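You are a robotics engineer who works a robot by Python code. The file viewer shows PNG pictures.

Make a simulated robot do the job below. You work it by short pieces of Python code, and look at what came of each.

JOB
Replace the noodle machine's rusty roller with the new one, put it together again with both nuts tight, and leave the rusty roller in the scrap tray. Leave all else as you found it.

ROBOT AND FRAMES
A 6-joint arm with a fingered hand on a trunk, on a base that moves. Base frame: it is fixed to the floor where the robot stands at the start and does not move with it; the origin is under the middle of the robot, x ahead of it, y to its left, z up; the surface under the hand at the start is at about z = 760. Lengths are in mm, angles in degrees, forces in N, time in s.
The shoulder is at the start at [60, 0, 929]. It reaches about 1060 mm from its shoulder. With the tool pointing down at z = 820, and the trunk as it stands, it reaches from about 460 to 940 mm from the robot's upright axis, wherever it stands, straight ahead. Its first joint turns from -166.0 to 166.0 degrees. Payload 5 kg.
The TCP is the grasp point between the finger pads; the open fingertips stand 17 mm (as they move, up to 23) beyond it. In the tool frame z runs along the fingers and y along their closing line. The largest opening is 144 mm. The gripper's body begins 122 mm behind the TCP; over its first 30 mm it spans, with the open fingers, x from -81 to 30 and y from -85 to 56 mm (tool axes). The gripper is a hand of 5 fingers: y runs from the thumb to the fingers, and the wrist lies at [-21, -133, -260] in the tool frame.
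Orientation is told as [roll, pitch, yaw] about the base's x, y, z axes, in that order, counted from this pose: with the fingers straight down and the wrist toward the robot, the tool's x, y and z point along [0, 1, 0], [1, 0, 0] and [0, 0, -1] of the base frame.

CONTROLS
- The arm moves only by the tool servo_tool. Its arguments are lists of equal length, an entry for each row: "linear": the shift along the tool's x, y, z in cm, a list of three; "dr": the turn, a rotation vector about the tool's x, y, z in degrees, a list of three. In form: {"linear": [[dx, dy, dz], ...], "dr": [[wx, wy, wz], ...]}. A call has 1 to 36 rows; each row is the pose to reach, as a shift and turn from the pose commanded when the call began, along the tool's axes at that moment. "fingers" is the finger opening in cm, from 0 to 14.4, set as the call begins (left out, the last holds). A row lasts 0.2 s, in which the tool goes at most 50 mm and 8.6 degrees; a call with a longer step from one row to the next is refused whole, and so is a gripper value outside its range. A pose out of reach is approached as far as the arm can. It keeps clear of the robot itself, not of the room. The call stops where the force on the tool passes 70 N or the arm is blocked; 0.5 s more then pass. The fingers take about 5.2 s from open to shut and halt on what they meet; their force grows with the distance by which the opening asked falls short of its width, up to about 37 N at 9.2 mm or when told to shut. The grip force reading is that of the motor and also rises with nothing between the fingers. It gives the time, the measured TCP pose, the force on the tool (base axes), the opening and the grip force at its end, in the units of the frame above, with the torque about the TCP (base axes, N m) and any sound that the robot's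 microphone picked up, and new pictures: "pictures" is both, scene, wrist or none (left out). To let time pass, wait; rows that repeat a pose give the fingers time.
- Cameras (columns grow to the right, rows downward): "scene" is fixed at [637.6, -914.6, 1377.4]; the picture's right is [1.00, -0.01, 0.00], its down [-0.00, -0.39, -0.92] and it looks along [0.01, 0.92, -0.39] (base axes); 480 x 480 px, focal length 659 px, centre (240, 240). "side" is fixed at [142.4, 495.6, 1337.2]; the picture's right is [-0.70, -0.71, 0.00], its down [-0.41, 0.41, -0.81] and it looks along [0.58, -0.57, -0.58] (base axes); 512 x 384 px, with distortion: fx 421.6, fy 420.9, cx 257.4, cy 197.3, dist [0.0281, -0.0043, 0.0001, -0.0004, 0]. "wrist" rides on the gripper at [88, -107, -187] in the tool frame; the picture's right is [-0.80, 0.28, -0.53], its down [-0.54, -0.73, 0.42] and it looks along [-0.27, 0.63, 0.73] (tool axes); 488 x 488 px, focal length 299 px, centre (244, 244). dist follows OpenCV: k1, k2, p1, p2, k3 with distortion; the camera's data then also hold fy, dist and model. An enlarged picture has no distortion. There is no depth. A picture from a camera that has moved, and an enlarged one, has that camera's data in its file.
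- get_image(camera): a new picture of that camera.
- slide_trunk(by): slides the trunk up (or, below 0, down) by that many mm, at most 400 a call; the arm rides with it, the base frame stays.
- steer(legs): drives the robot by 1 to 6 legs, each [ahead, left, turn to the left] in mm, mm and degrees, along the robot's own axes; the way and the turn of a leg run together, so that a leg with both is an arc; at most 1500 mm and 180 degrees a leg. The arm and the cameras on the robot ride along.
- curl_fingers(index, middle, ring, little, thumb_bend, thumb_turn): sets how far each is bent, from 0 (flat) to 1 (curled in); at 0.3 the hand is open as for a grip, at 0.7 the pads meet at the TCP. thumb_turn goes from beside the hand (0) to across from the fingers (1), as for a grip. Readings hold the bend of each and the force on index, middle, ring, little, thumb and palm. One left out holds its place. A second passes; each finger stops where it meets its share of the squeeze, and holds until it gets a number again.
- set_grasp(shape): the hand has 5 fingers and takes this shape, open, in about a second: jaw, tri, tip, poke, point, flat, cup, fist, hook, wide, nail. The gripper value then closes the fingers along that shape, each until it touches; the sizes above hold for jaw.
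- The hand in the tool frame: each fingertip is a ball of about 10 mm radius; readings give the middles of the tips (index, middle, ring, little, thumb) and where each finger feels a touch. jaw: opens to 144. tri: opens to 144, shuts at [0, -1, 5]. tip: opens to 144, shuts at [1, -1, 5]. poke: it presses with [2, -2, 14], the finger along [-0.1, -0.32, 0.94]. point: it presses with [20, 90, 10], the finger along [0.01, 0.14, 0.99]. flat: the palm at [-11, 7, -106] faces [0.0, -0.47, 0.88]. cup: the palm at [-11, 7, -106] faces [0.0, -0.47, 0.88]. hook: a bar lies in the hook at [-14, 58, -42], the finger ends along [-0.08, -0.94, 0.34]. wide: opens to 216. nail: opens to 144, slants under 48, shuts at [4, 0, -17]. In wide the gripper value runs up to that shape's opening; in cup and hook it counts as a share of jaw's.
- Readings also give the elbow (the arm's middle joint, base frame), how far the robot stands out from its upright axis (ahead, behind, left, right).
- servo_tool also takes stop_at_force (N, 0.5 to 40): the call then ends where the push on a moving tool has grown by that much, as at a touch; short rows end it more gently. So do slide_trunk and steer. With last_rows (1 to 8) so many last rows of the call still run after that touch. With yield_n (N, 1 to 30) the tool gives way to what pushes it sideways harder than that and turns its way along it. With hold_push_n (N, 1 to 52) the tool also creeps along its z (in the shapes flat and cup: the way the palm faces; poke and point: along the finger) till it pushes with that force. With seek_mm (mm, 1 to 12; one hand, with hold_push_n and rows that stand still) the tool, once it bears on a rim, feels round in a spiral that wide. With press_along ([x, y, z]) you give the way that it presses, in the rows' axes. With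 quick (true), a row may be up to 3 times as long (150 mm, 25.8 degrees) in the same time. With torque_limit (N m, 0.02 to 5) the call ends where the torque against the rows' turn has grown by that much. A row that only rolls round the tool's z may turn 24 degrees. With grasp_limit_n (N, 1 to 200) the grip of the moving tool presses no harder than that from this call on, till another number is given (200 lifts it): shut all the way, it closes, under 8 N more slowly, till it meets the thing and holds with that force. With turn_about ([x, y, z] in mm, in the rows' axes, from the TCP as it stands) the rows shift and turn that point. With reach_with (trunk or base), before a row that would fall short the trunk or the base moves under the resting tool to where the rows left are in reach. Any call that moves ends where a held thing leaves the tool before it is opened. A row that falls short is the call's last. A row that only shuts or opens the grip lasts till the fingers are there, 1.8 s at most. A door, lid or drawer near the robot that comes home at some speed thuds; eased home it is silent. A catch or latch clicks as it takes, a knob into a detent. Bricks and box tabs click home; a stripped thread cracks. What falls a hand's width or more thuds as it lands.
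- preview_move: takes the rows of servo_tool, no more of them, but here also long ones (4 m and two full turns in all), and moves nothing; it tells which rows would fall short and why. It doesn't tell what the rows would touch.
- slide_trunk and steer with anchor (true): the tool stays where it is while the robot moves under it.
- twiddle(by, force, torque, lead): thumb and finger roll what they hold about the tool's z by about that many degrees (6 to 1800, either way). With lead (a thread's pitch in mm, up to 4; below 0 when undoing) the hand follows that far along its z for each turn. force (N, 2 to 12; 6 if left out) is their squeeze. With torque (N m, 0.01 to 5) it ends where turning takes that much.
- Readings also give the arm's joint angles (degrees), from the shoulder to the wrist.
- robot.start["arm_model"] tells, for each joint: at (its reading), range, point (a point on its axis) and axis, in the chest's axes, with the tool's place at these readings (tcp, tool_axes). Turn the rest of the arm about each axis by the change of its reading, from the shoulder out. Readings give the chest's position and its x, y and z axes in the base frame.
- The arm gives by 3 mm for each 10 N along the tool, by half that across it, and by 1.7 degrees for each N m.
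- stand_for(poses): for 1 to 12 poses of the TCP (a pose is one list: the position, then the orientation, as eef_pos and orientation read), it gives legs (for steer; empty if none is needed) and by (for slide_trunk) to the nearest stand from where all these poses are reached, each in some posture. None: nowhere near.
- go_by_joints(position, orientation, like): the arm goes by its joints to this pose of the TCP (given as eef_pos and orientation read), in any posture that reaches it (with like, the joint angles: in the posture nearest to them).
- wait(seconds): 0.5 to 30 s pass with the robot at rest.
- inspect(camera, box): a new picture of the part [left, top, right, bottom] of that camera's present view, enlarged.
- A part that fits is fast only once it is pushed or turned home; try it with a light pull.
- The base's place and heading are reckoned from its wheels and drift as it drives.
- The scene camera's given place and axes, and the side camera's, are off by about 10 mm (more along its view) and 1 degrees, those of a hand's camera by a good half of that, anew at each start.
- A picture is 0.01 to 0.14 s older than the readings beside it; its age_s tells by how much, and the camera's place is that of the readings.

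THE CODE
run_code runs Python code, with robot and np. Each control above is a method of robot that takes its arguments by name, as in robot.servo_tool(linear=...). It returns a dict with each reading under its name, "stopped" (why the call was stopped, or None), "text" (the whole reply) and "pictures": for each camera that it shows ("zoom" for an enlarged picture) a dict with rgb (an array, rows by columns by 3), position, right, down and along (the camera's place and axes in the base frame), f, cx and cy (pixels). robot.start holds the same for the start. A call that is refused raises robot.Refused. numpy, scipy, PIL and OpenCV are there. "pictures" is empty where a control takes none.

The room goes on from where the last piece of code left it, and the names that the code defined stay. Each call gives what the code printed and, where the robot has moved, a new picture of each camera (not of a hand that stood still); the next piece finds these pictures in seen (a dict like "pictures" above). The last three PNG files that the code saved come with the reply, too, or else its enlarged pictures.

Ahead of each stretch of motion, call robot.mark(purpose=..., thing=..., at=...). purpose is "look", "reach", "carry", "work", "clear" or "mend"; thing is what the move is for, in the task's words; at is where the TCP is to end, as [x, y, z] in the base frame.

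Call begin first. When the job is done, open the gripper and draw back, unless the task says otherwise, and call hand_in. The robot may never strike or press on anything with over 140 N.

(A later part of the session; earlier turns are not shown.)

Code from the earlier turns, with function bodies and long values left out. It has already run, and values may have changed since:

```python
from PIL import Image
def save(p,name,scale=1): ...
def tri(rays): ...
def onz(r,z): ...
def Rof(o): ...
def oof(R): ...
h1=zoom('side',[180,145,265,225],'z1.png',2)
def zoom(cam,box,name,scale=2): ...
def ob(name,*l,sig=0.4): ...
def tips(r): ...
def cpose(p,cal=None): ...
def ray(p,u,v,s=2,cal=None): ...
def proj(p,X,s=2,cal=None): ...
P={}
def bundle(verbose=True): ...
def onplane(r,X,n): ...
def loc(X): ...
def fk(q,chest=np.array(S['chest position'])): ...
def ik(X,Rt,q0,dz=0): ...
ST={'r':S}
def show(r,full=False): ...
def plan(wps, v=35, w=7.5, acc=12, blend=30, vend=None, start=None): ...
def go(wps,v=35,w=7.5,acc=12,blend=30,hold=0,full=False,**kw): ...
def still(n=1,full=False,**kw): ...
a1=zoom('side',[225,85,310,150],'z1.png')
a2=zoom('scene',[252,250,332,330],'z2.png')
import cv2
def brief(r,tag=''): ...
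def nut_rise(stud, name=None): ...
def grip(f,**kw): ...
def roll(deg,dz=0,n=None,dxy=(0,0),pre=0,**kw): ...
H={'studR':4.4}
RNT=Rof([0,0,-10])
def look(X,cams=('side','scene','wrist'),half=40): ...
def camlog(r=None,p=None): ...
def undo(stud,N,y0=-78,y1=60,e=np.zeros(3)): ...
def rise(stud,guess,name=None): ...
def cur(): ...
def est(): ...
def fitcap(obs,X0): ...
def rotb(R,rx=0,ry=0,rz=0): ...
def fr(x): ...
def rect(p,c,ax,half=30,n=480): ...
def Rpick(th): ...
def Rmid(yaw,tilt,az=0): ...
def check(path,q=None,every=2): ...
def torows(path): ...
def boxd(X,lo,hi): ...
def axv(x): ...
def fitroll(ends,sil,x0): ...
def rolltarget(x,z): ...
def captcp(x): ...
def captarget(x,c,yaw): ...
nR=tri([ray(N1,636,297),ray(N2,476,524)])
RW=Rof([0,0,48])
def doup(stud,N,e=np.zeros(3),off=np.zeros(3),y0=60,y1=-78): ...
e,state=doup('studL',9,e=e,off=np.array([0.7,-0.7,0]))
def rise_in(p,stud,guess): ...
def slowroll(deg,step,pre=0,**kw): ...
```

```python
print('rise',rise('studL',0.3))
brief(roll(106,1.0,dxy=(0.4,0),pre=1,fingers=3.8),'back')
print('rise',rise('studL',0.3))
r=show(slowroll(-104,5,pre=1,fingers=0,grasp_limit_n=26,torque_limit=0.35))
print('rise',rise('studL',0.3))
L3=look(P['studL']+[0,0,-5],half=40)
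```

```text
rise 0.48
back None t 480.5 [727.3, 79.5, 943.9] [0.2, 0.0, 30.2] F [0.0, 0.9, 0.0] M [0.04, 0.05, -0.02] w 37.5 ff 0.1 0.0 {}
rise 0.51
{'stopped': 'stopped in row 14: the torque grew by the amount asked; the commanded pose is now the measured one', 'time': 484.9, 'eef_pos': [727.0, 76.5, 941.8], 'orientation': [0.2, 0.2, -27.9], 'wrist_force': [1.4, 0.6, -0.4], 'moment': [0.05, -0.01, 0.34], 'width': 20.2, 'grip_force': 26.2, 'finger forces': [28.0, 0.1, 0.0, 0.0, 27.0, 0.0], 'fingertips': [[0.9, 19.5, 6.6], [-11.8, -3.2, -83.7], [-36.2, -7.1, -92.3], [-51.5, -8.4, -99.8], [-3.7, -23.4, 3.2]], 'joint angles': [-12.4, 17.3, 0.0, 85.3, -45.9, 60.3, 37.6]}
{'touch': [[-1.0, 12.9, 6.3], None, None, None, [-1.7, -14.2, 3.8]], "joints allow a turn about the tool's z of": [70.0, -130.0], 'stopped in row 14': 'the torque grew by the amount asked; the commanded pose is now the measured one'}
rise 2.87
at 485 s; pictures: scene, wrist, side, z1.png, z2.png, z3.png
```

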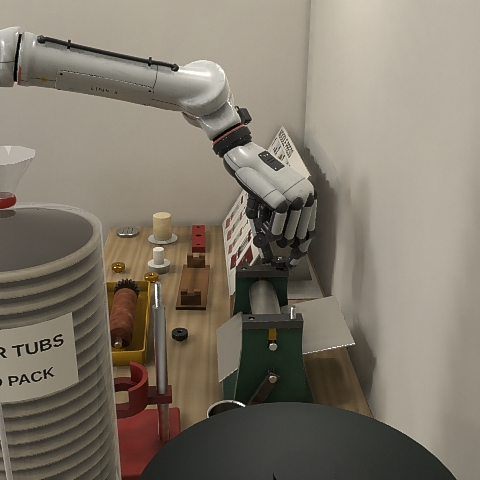

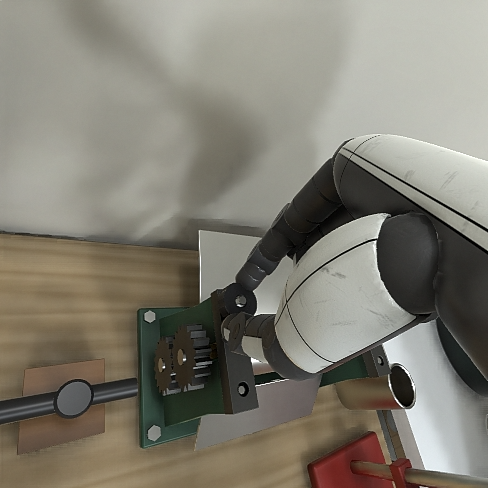

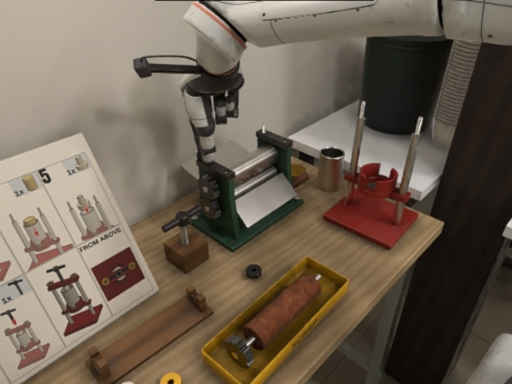

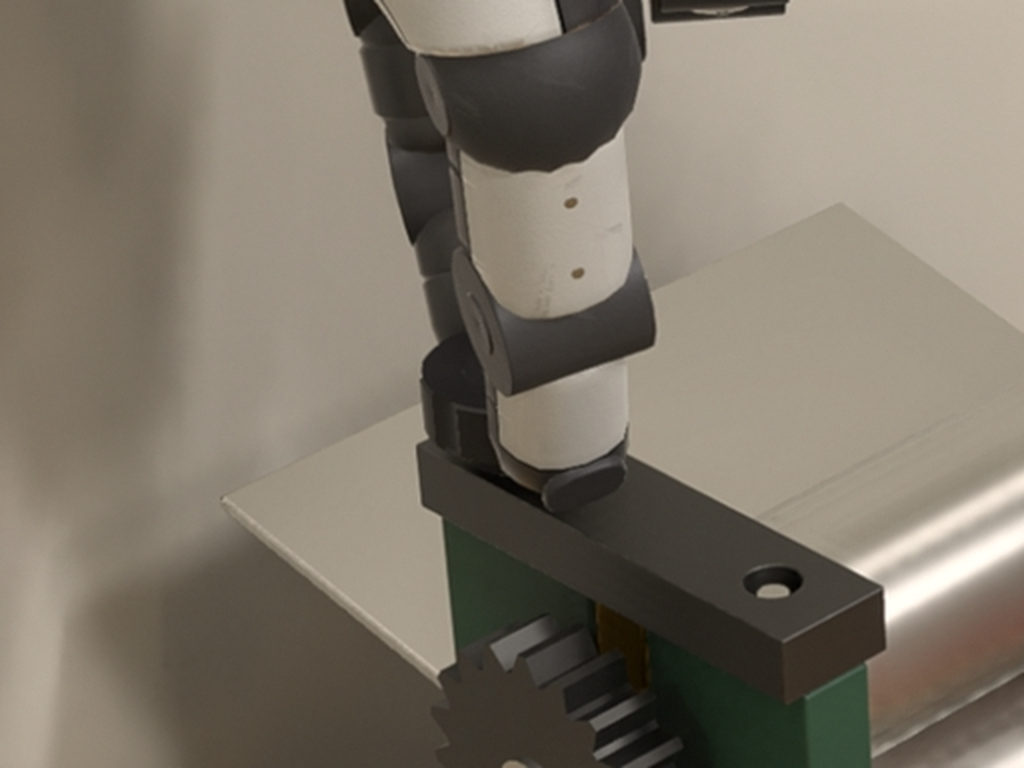

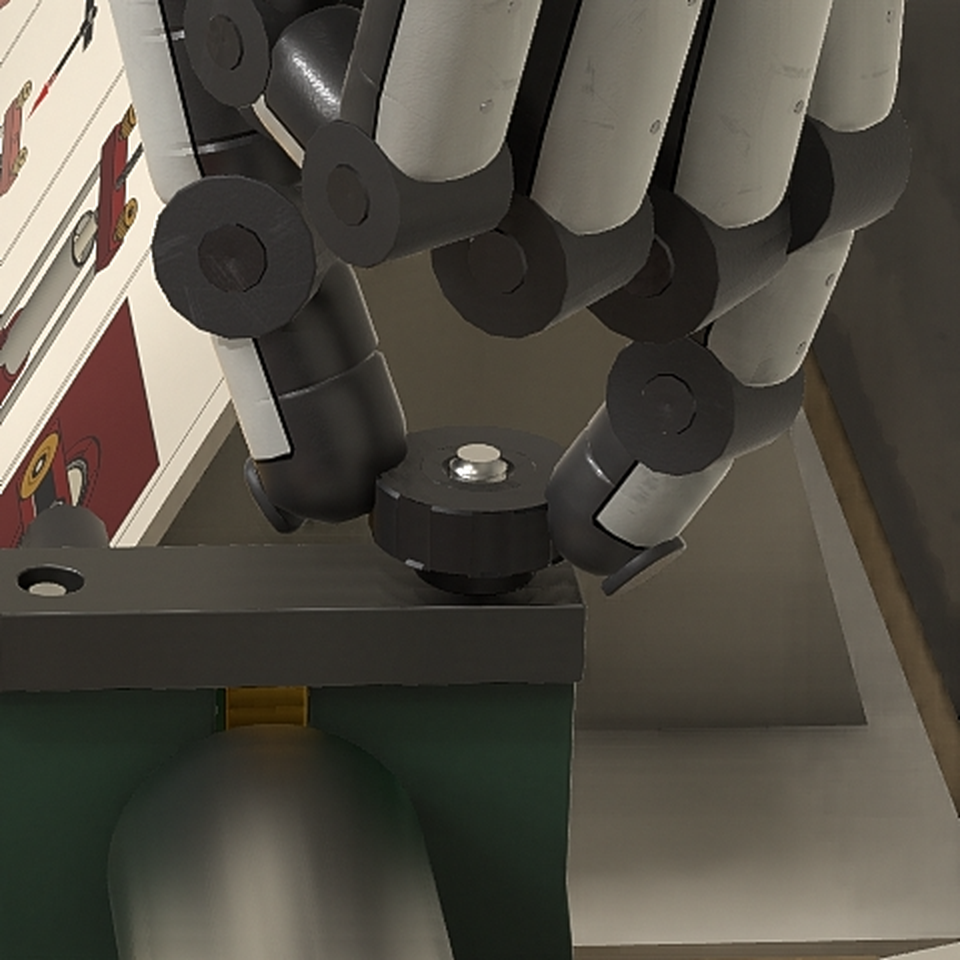

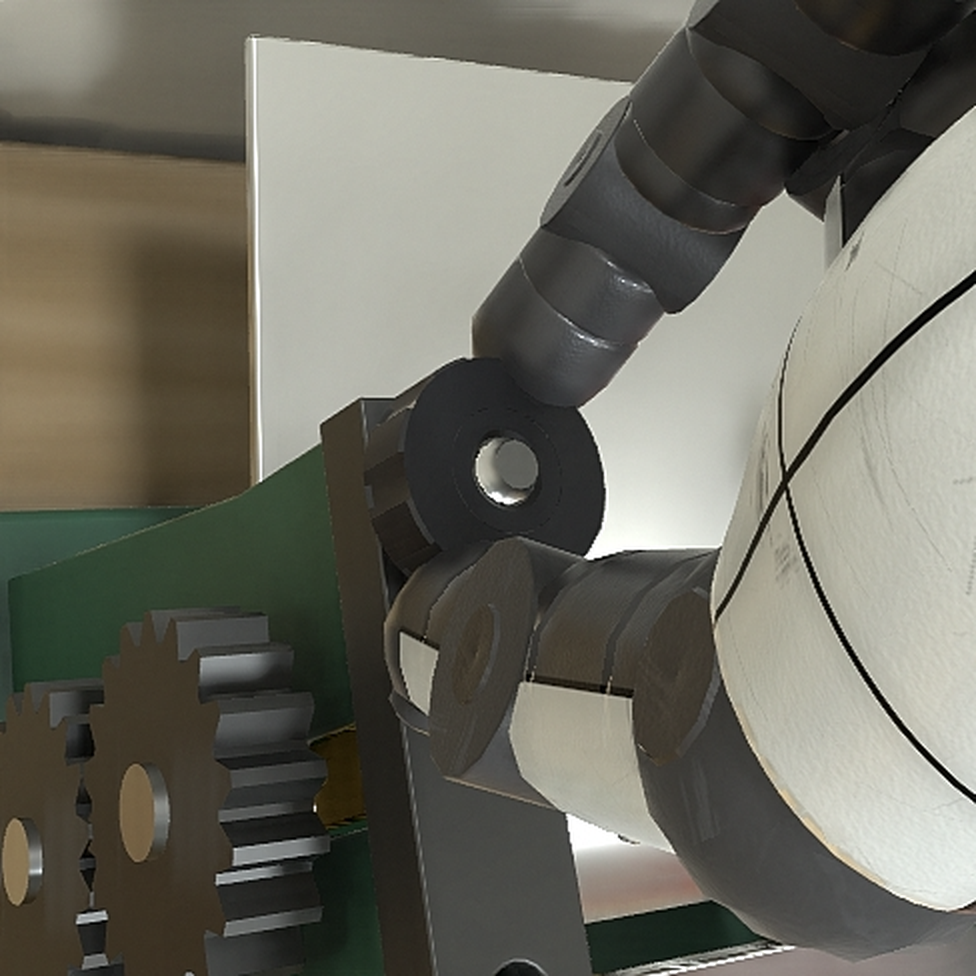

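```python
r=show(slowroll(-16,2,torque_limit=0.18))
L4=look(P['studL']+[0,0,-5],half=40,cams=('scene',))
a=np.asarray(L3['scene']['rgb'])[200:320,170:310];b=np.asarray(L4['scene']['rgb'])[200:320,170:310]
im=np.hstack([a,b]); im=np.clip(255*(im/255.)**0.6,0,255).astype('uint8')
Image.fromarray(im).resize((1120,480),Image.LANCZOS).save('z1.png')
```

```text
{'stopped': 'stopped in row 8: the torque grew by the amount asked; the commanded pose is now the measured one', 'time': 488.2, 'eef_pos': [726.5, 76.2, 942.3], 'orientation': [0.6, 0.3, -41.4], 'wrist_force': [-0.6, -1.5, -0.1], 'moment': [0.05, 0.0, 0.48], 'width': 19.9, 'grip_force': 26.1, 'finger forces': [27.6, 0.0, 0.0, 0.0, 27.6, 0.0], 'fingertips': [[0.1, 19.9, 6.1], [-11.8, -3.2, -83.7], [-36.2, -7.1, -92.3], [-51.5, -8.4, -99.8], [0.3, -23.0, 4.3]], 'joint angles': [-14.8, 20.4, 0.0, 81.0, -54.2, 71.3, 49.1]}
{'touch': [[-1.1, 12.8, 6.5], None, None, None, [2.7, -15.7, 5.2]], "joints allow a turn about the tool's z of": [60.0, -140.0], 'stopped in row 8': 'the torque grew by the amount asked; the commanded pose is now the measured one'}
at 488 s; pictures: scene, wrist, side, z1.png
```

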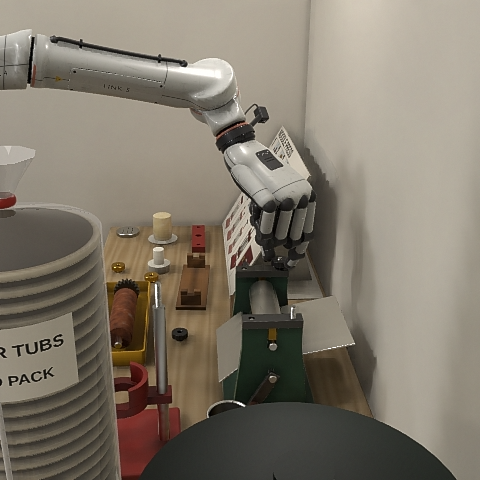

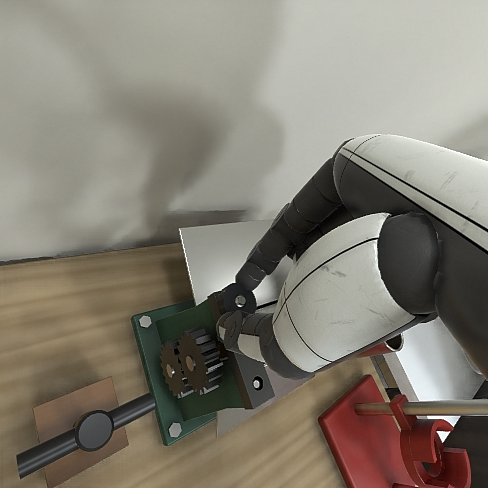

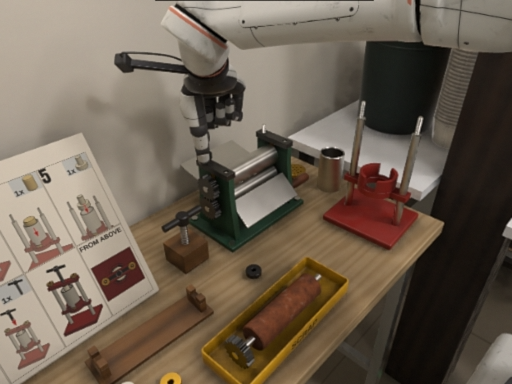

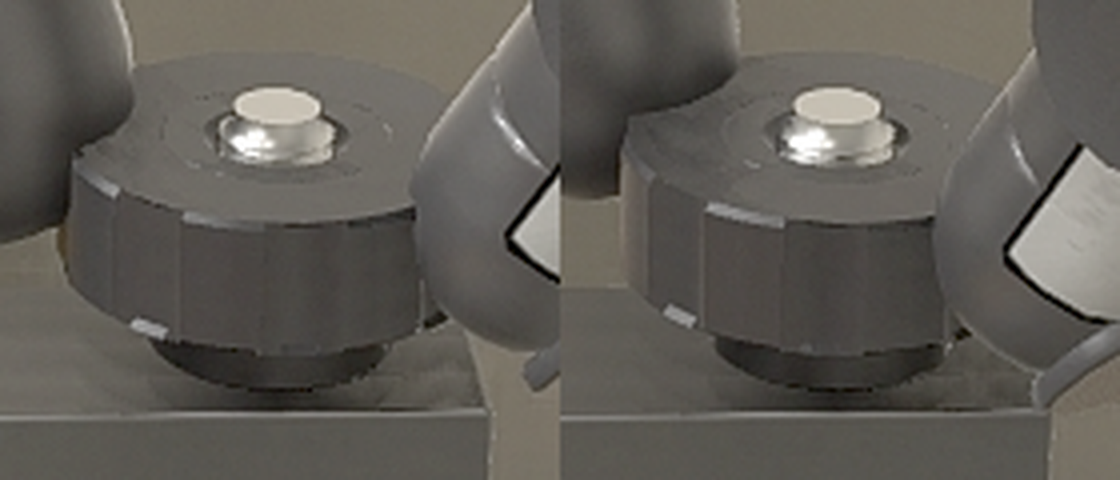

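```python
p0,Rc=cur()
robot.mark(purpose='clear',thing='left nut',at=(p0+[0,0,40]).tolist())
brief(grip(4.4),'open')
NRp=np.array([552,114.2,779.])
robot.mark(purpose='reach',thing='right nut',at=NRp.tolist())
p0,Rc=cur()
r=go([(p0+[0,0,18],Rc,10),(p0+[-5,0,45],Rc),([600,108,965],RNT),(NRp+[0,0,100],RNT),(NRp+[0,0,18],RNT,20)],v=32,acc=7,blend=45)
est()
L3=look(NRp+[0,0,8],half=40,cams=('side','scene'))
L5=zoom('scene',[240,222,320,302],'z3.png')
print('left nut',rise('studL',0.3))
```

```text
open None t 489.7 [726.5, 77.6, 941.8] [0.5, 0.3, -42.2] F [0.0, -0.2, -0.1] M [-0.01, 0.01, 0.0] w 46.1 ff 0.0 0.1 {}
rows 18
{'stopped': None, 'time': 494.0, 'eef_pos': [553.0, 112.9, 796.4], 'orientation': [0.0, 0.0, -10.3], 'wrist_force': [0.5, 0.2, -0.2], 'moment': [-0.01, 0.01, 0.02], 'width': 45.7, 'grip_force': 0.0, 'finger forces': [0.0, 0.0, 0.0, 0.0, 0.1, 0.0], 'fingertips': [[-0.2, 33.2, 5.5], [-11.8, -5.9, -68.0], [-34.7, -10.6, -78.2], [-50.7, -10.8, -88.4], [-0.4, -32.6, 3.7]], 'joint angles': [-18.0, -1.3, 0.0, 130.1, -51.7, 27.7, 58.3]}
{"joints allow a turn about the tool's z of": [200.0, -10.0]}
est [553.  113.6 797.5] from [553.0, 112.9, 796.4] [552.7 114.1 798.6] [553.4 113.8 797.5]
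left nut 0.51
at 494 s; pictures: scene, wrist, side, z1.png, z2.png, z3.png
```

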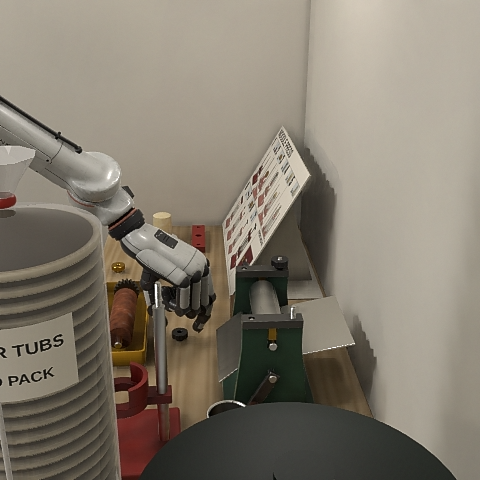

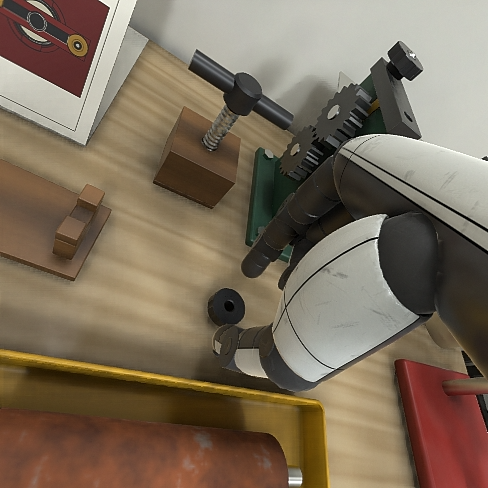

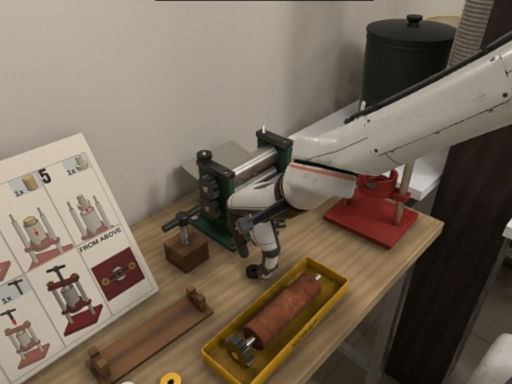

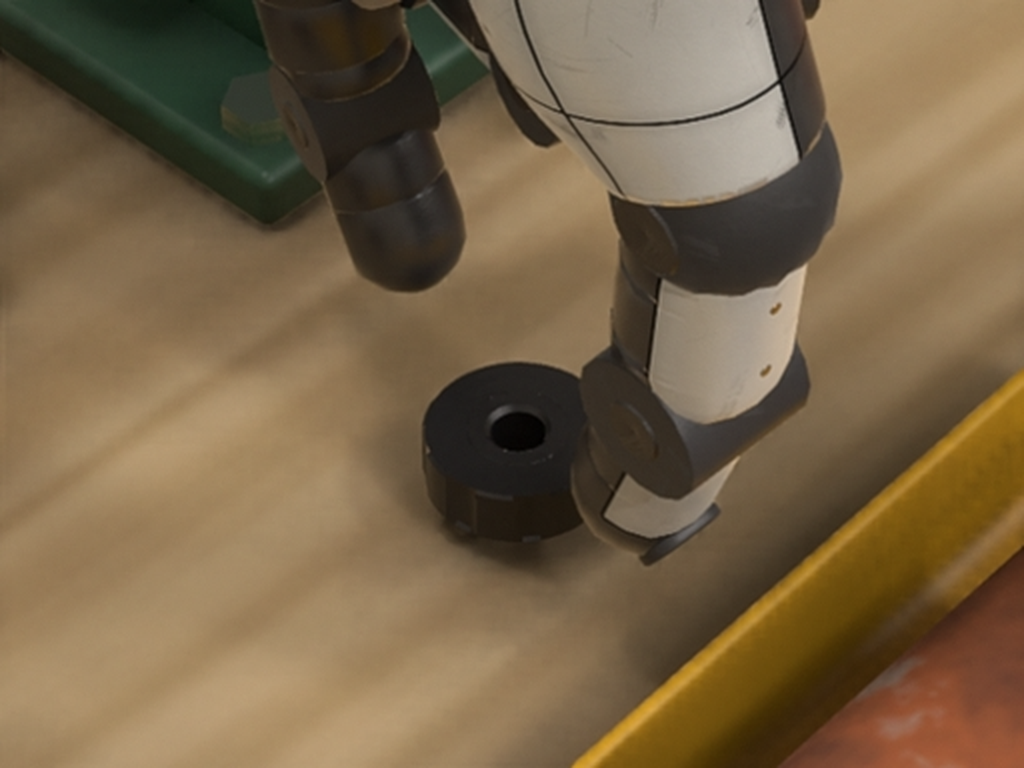

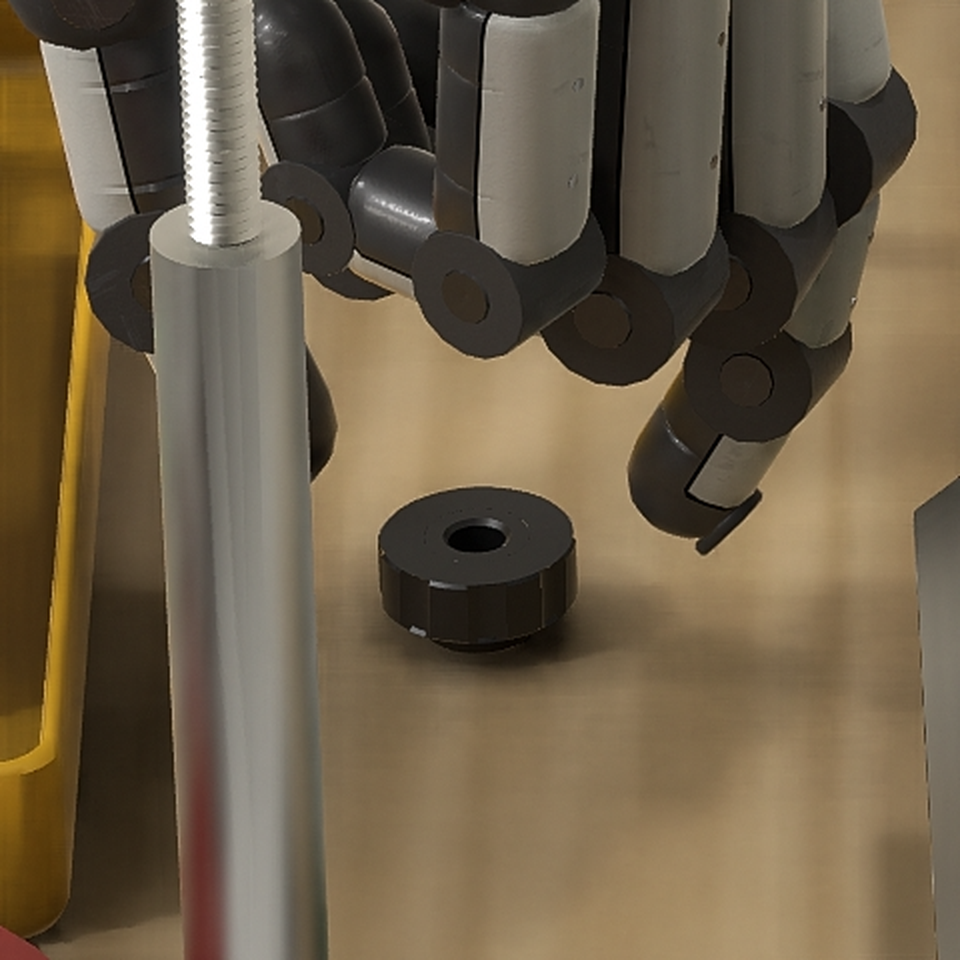

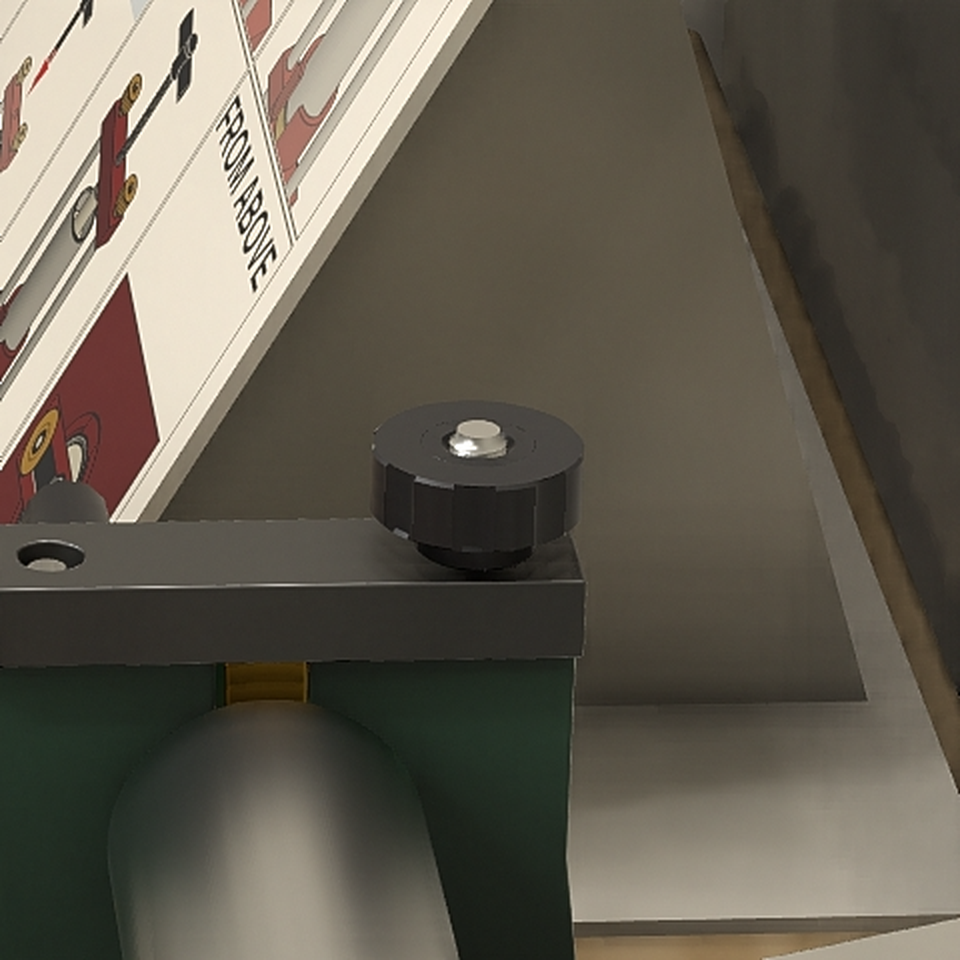

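```python
c2=zoom('scene',[252,250,332,330],None); c1=zoom('side',[180,145,265,225],None)
def sbs(pairs,name):
    rows=[]
    for a,b,(y0,y1,x0,x1) in pairs:
        im=np.hstack([np.asarray(a['rgb'])[y0:y1,x0:x1],np.asarray(b['rgb'])[y0:y1,x0:x1]])
        rows.append(np.clip(255*(im/255.)**0.6,0,255).astype('uint8'))
    im=np.vstack(rows); Image.fromarray(im).resize((im.shape[1]*4,im.shape[0]*4),Image.LANCZOS).save(name)
a=tri([ray(L3['side'],410,237),ray(L3['scene'],691,475)]); b=tri([ray(L3['side'],641,482),ray(L3['scene'],264,424)]); print(a,b)
mid=(a[0]+b[0])/2; print(mid)
p0,Rc=cur()
d=nR[0]+[-0.3,0,0]-mid; d[2]=774.6-mid[2]
r=go([(p0+d,RNT)],v=4,acc=2,fingers=3.9,stop_at_force=2.5)
r=show(grip(2.0,grasp_limit_n=9))
est()
L3=look(NRp,half=40,cams=('scene','wrist'))
sbs([(a2,c2,(20,170,100,240)),(h1,c1,(10,120,105,245))],'z3.png')
```

```text
(array([583.1, 107.4, 792.1]), [0.4, 0.4]) (array([518.2, 119.8, 793.9]), [0.2, 0.2])
[550.6 113.6 793. ]
rows 7
{'stopped': None, 'time': 495.8, 'eef_pos': [552.1, 113.4, 778.7], 'orientation': [-0.1, 0.1, -9.6], 'wrist_force': [-0.2, -0.1, -0.8], 'moment': [-0.02, 0.02, -0.01], 'width': 38.0, 'grip_force': 0.0, 'finger forces': [0.0, 0.0, 0.0, 0.1, 0.0, 0.0], 'fingertips': [[0.5, 29.2, 6.0], [-12.2, -4.9, -67.1], [-34.7, -10.6, -78.2], [-52.3, -11.7, -87.7], [-0.3, -29.8, 4.3]], 'joint angles': [-17.9, 0.4, 0.0, 131.2, -55.6, 25.1, 63.4]}
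{"joints allow a turn about the tool's z of": [200.0, -10.0]}
{'stopped': None, 'time': 497.1, 'eef_pos': [552.1, 113.3, 778.7], 'orientation': [-0.1, 0.1, -9.6], 'wrist_force': [-1.1, 0.3, -0.2], 'moment': [-0.02, -0.02, 0.02], 'width': 26.6, 'grip_force': 9.2, 'finger forces': [7.7, 0.0, 0.0, 0.1, 7.8, 0.0], 'fingertips': [[0.7, 22.4, 4.5], [-11.5, -5.4, -74.1], [-35.4, -10.1, -84.0], [-51.7, -10.1, -92.8], [-0.1, -21.3, 3.8]], 'joint angles': [-17.9, 0.4, 0.0, 131.2, -55.7, 25.2, 63.5]}
{'mean force': [-0.09, -0.03, 0.01], 'touch': [[1.6, 14.7, 4.9], None, None, None, [0.0, -12.8, 4.1]], "joints allow a turn about the tool's z of": [200.0, -10.0]}
est [552.2 113.6 779. ] from [552.1, 113.3, 778.7] [552.  113.8 781. ] [552.4 113.6 777.3]
at 497 s; pictures: scene, wrist, side, z1.png, z2.png, z3.png
```

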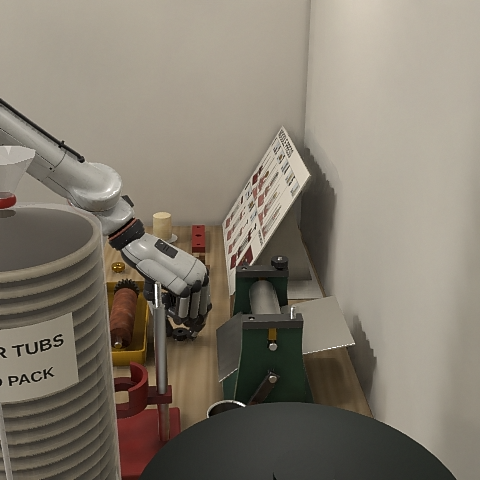

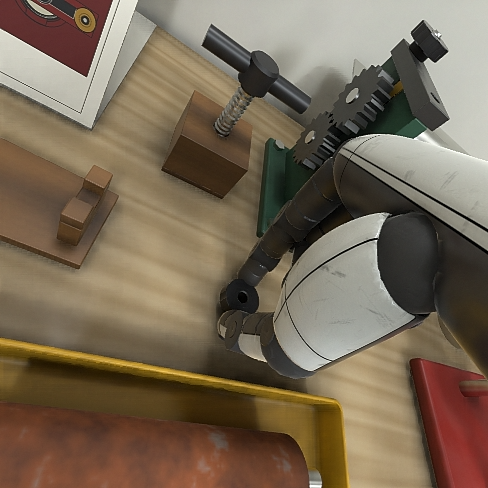

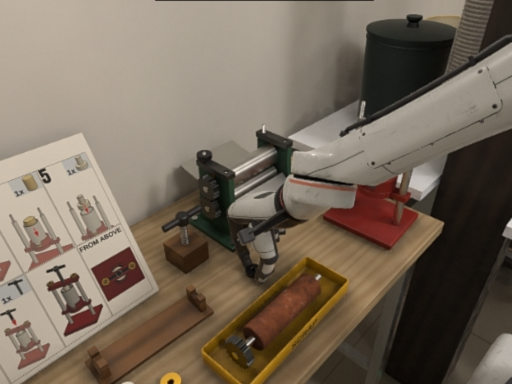

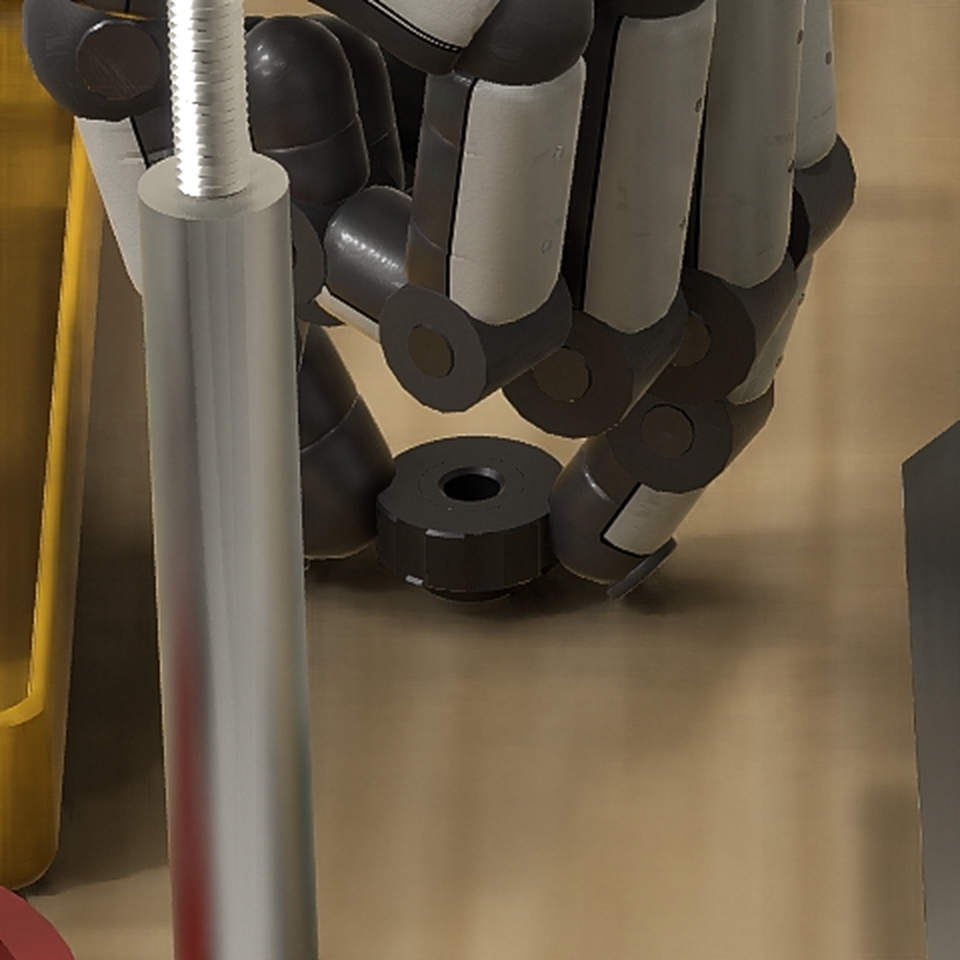

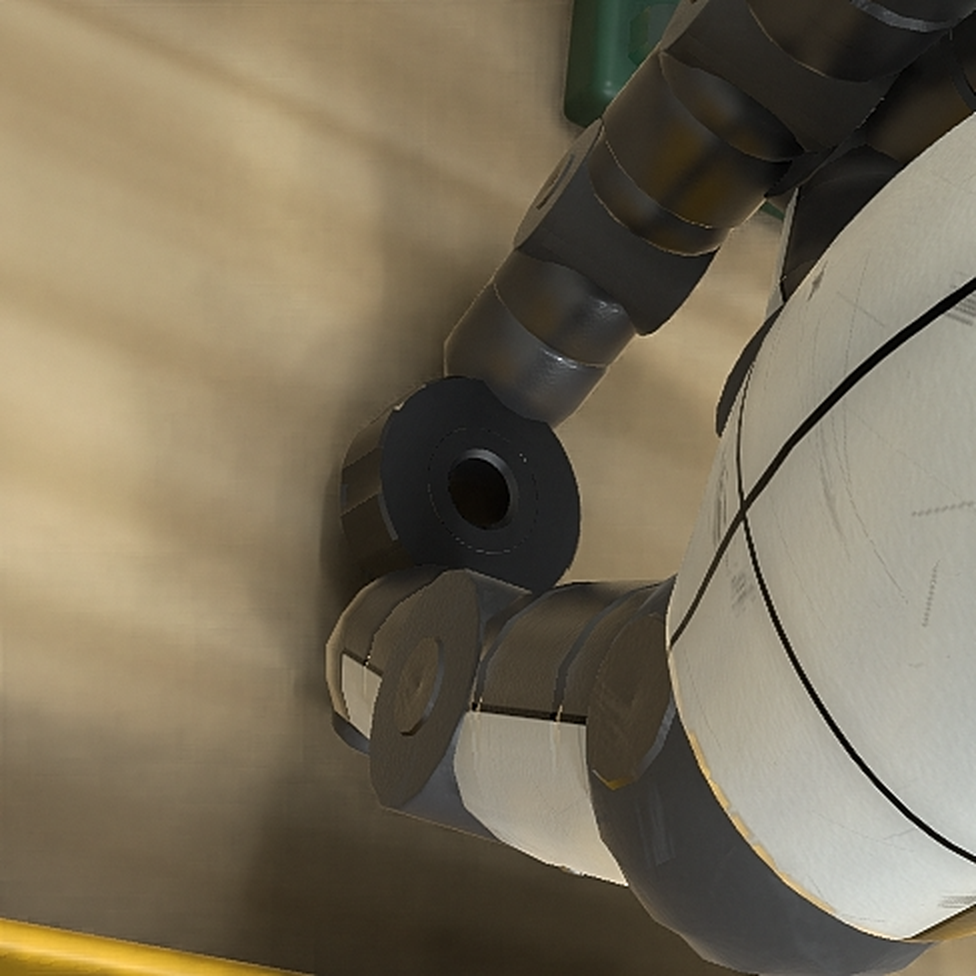

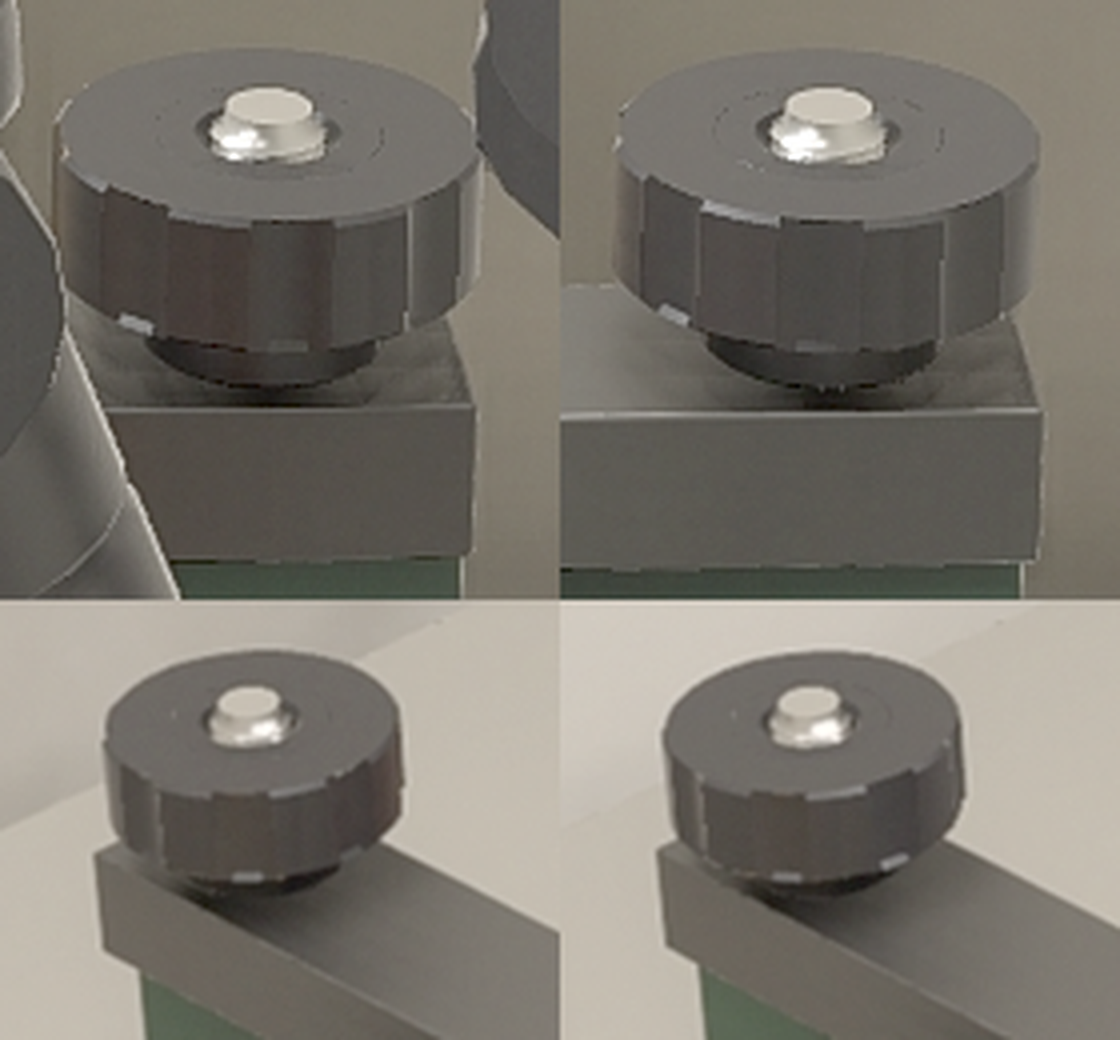

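```python
p0,Rc=cur()
robot.mark(purpose='carry',thing='right nut onto its stud',at=(P['studR']+[0,0,4]).tolist())
hv=P['studR']+[0.6,0.3,24]
r=go([(p0+[0,0,20],Rc,10),(p0+[0,0,100],Rc),([610,30,982],Rof([0,0,3])),(hv+[-8,8,28],Rof([0,0,44])),(hv,RW,8)],v=32,w=8,acc=6,blend=40)
est()
L3=look(P['studR']+[0,0,10],half=40,cams=('side','scene'))
```

```text
rows 23
{'stopped': None, 'time': 502.2, 'eef_pos': [734.3, -91.8, 962.7], 'orientation': [-0.1, -0.6, 47.7], 'wrist_force': [0.1, 0.2, -0.4], 'moment': [0.0, -0.01, -0.01], 'width': 23.0, 'grip_force': 8.8, 'finger forces': [7.5, 0.1, 0.0, 0.0, 7.4, 0.0], 'fingertips': [[0.0, 22.1, 6.1], [-12.3, -2.9, -84.1], [-35.6, -6.6, -93.1], [-53.2, -7.1, -99.5], [-0.1, -21.3, 3.8]], 'joint angles': [19.1, 31.7, 0.0, 61.8, 10.4, 86.9, -98.7]}
{'touch': [[0.9, 15.3, 5.9], None, None, None, [0.2, -12.8, 3.9]], "joints allow a turn about the tool's z of": [160.0, -30.0]}
est [734.3 -92.2 963.6] from [734.3, -91.8, 962.7] [733.9 -93.2 964.4] [734.8 -91.8 963.8]
at 502 s; pictures: scene, wrist, side, z1.png, z2.png
```

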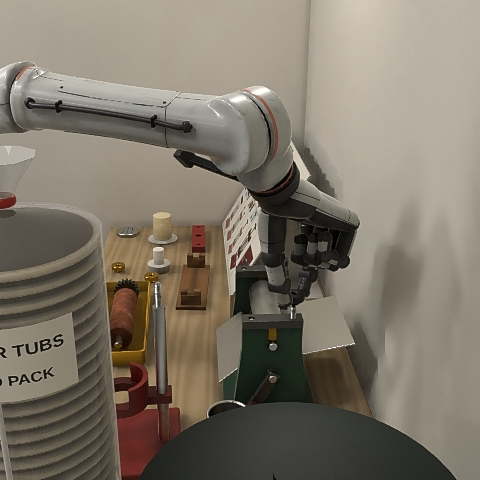

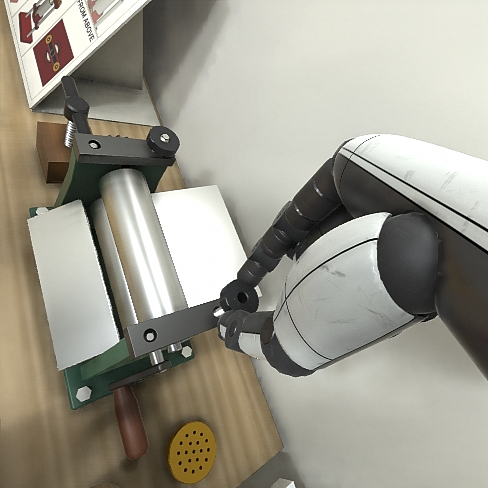

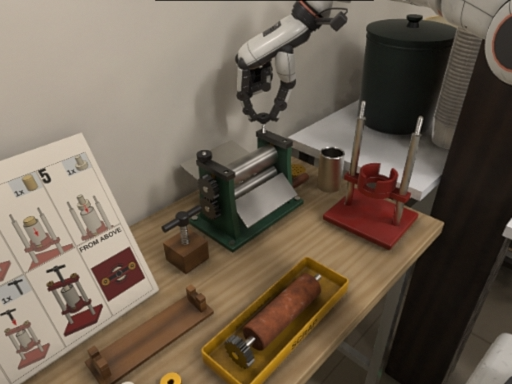

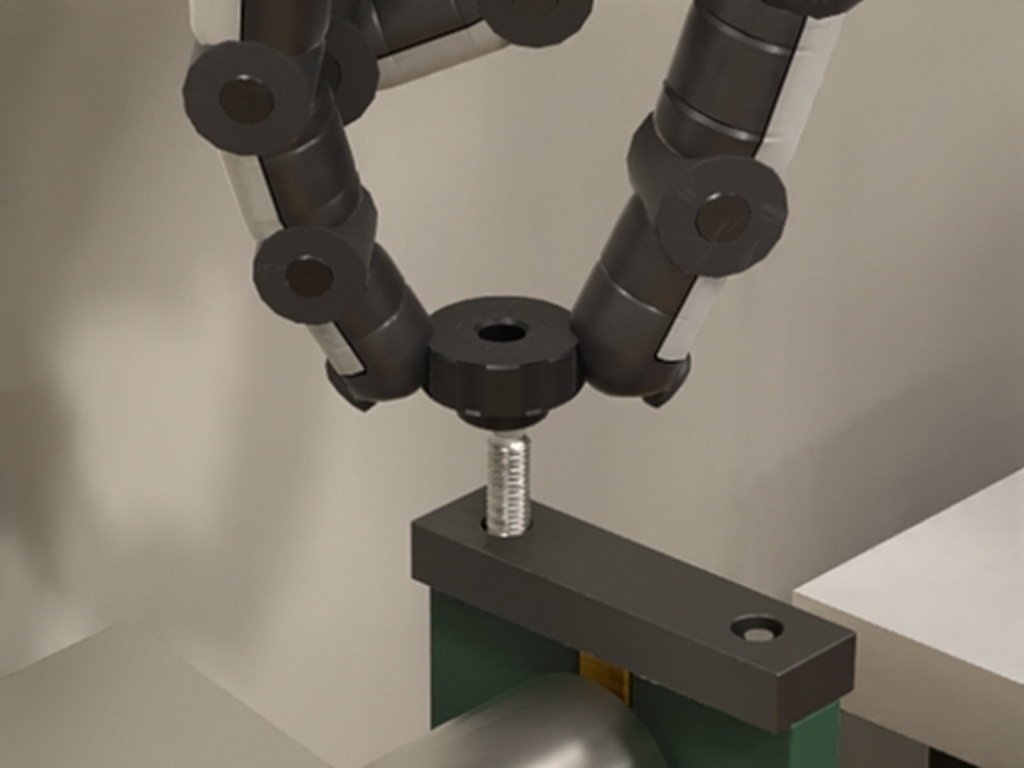

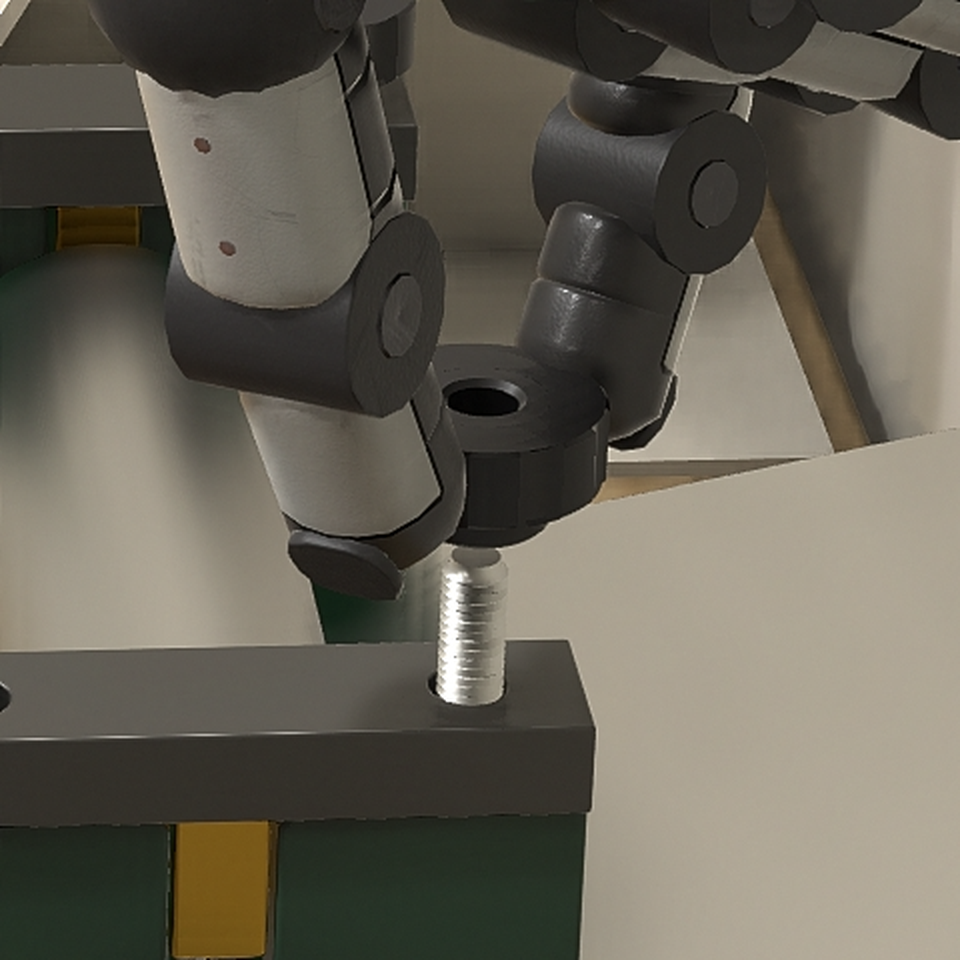

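```python
n=tri([ray(L3['side'],502,330),ray(L3['scene'],484,398)]); sR=tri([ray(a1,468,462),ray(a2,500,676)]); print(n,sR)
d=sR[0]-n[0]; d[2]=0
p0,Rc=cur()
dz=(923.3+15.4+5.0)-n[0][2]
Rl=rotb(Rc,0.1,0.5)
r=go([(p0+d+[0,0,-3.0],Rl,1.5),(p0+d+[0,0,dz-2.5],Rl,2)],v=2,acc=2,blend=1,stop_at_force=2.5)
est()
L3=look(P['studR']+[0,0,4],half=40,cams=('side','scene'))
H['studR']=rise('studR',5.5); print(H)
```

```text
(array([734.7, -90.5, 961.5]), [0.1, 0.1]) (array([734.3, -92.1, 941.1]), [0.0, 0.0])
rows 12
{'stopped': "stopped in row 12: the force on the tool changed by as much as was asked; the commanded pose now lies on the row's line, as far along as the tool got", 'time': 505.3, 'eef_pos': [733.4, -93.8, 944.6], 'orientation': [0.3, -0.2, 47.7], 'wrist_force': [3.2, 0.3, -0.8], 'moment': [0.01, -0.05, 0.02], 'width': 22.6, 'grip_force': 8.9, 'finger forces': [8.9, 0.0, 0.0, 0.0, 6.2, 0.0], 'fingertips': [[1.1, 22.9, 5.4], [-12.3, -2.9, -84.1], [-35.6, -6.6, -93.1], [-53.2, -7.1, -99.5], [-0.1, -21.3, 3.8]], 'joint angles': [19.2, 32.1, 0.0, 63.5, 11.2, 85.2, -99.2]}
{'touch': [[1.6, 14.7, 6.6], None, None, None, [0.3, -13.2, 4.1]], "joints allow a turn about the tool's z of": [160.0, -30.0], 'stopped in row 12': "the force on the tool changed by as much as was asked; the commanded pose now lies on the row's line, as far along as the tool got"}
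est [734.1 -94.4 946. ] from [733.4, -93.8, 944.6] [733.9 -95.2 947.1] [735.1 -94.2 946.3]
{'studR': 5.83, 'studL': 0.9}
at 505 s; pictures: scene, wrist, side, z1.png, z2.png
```

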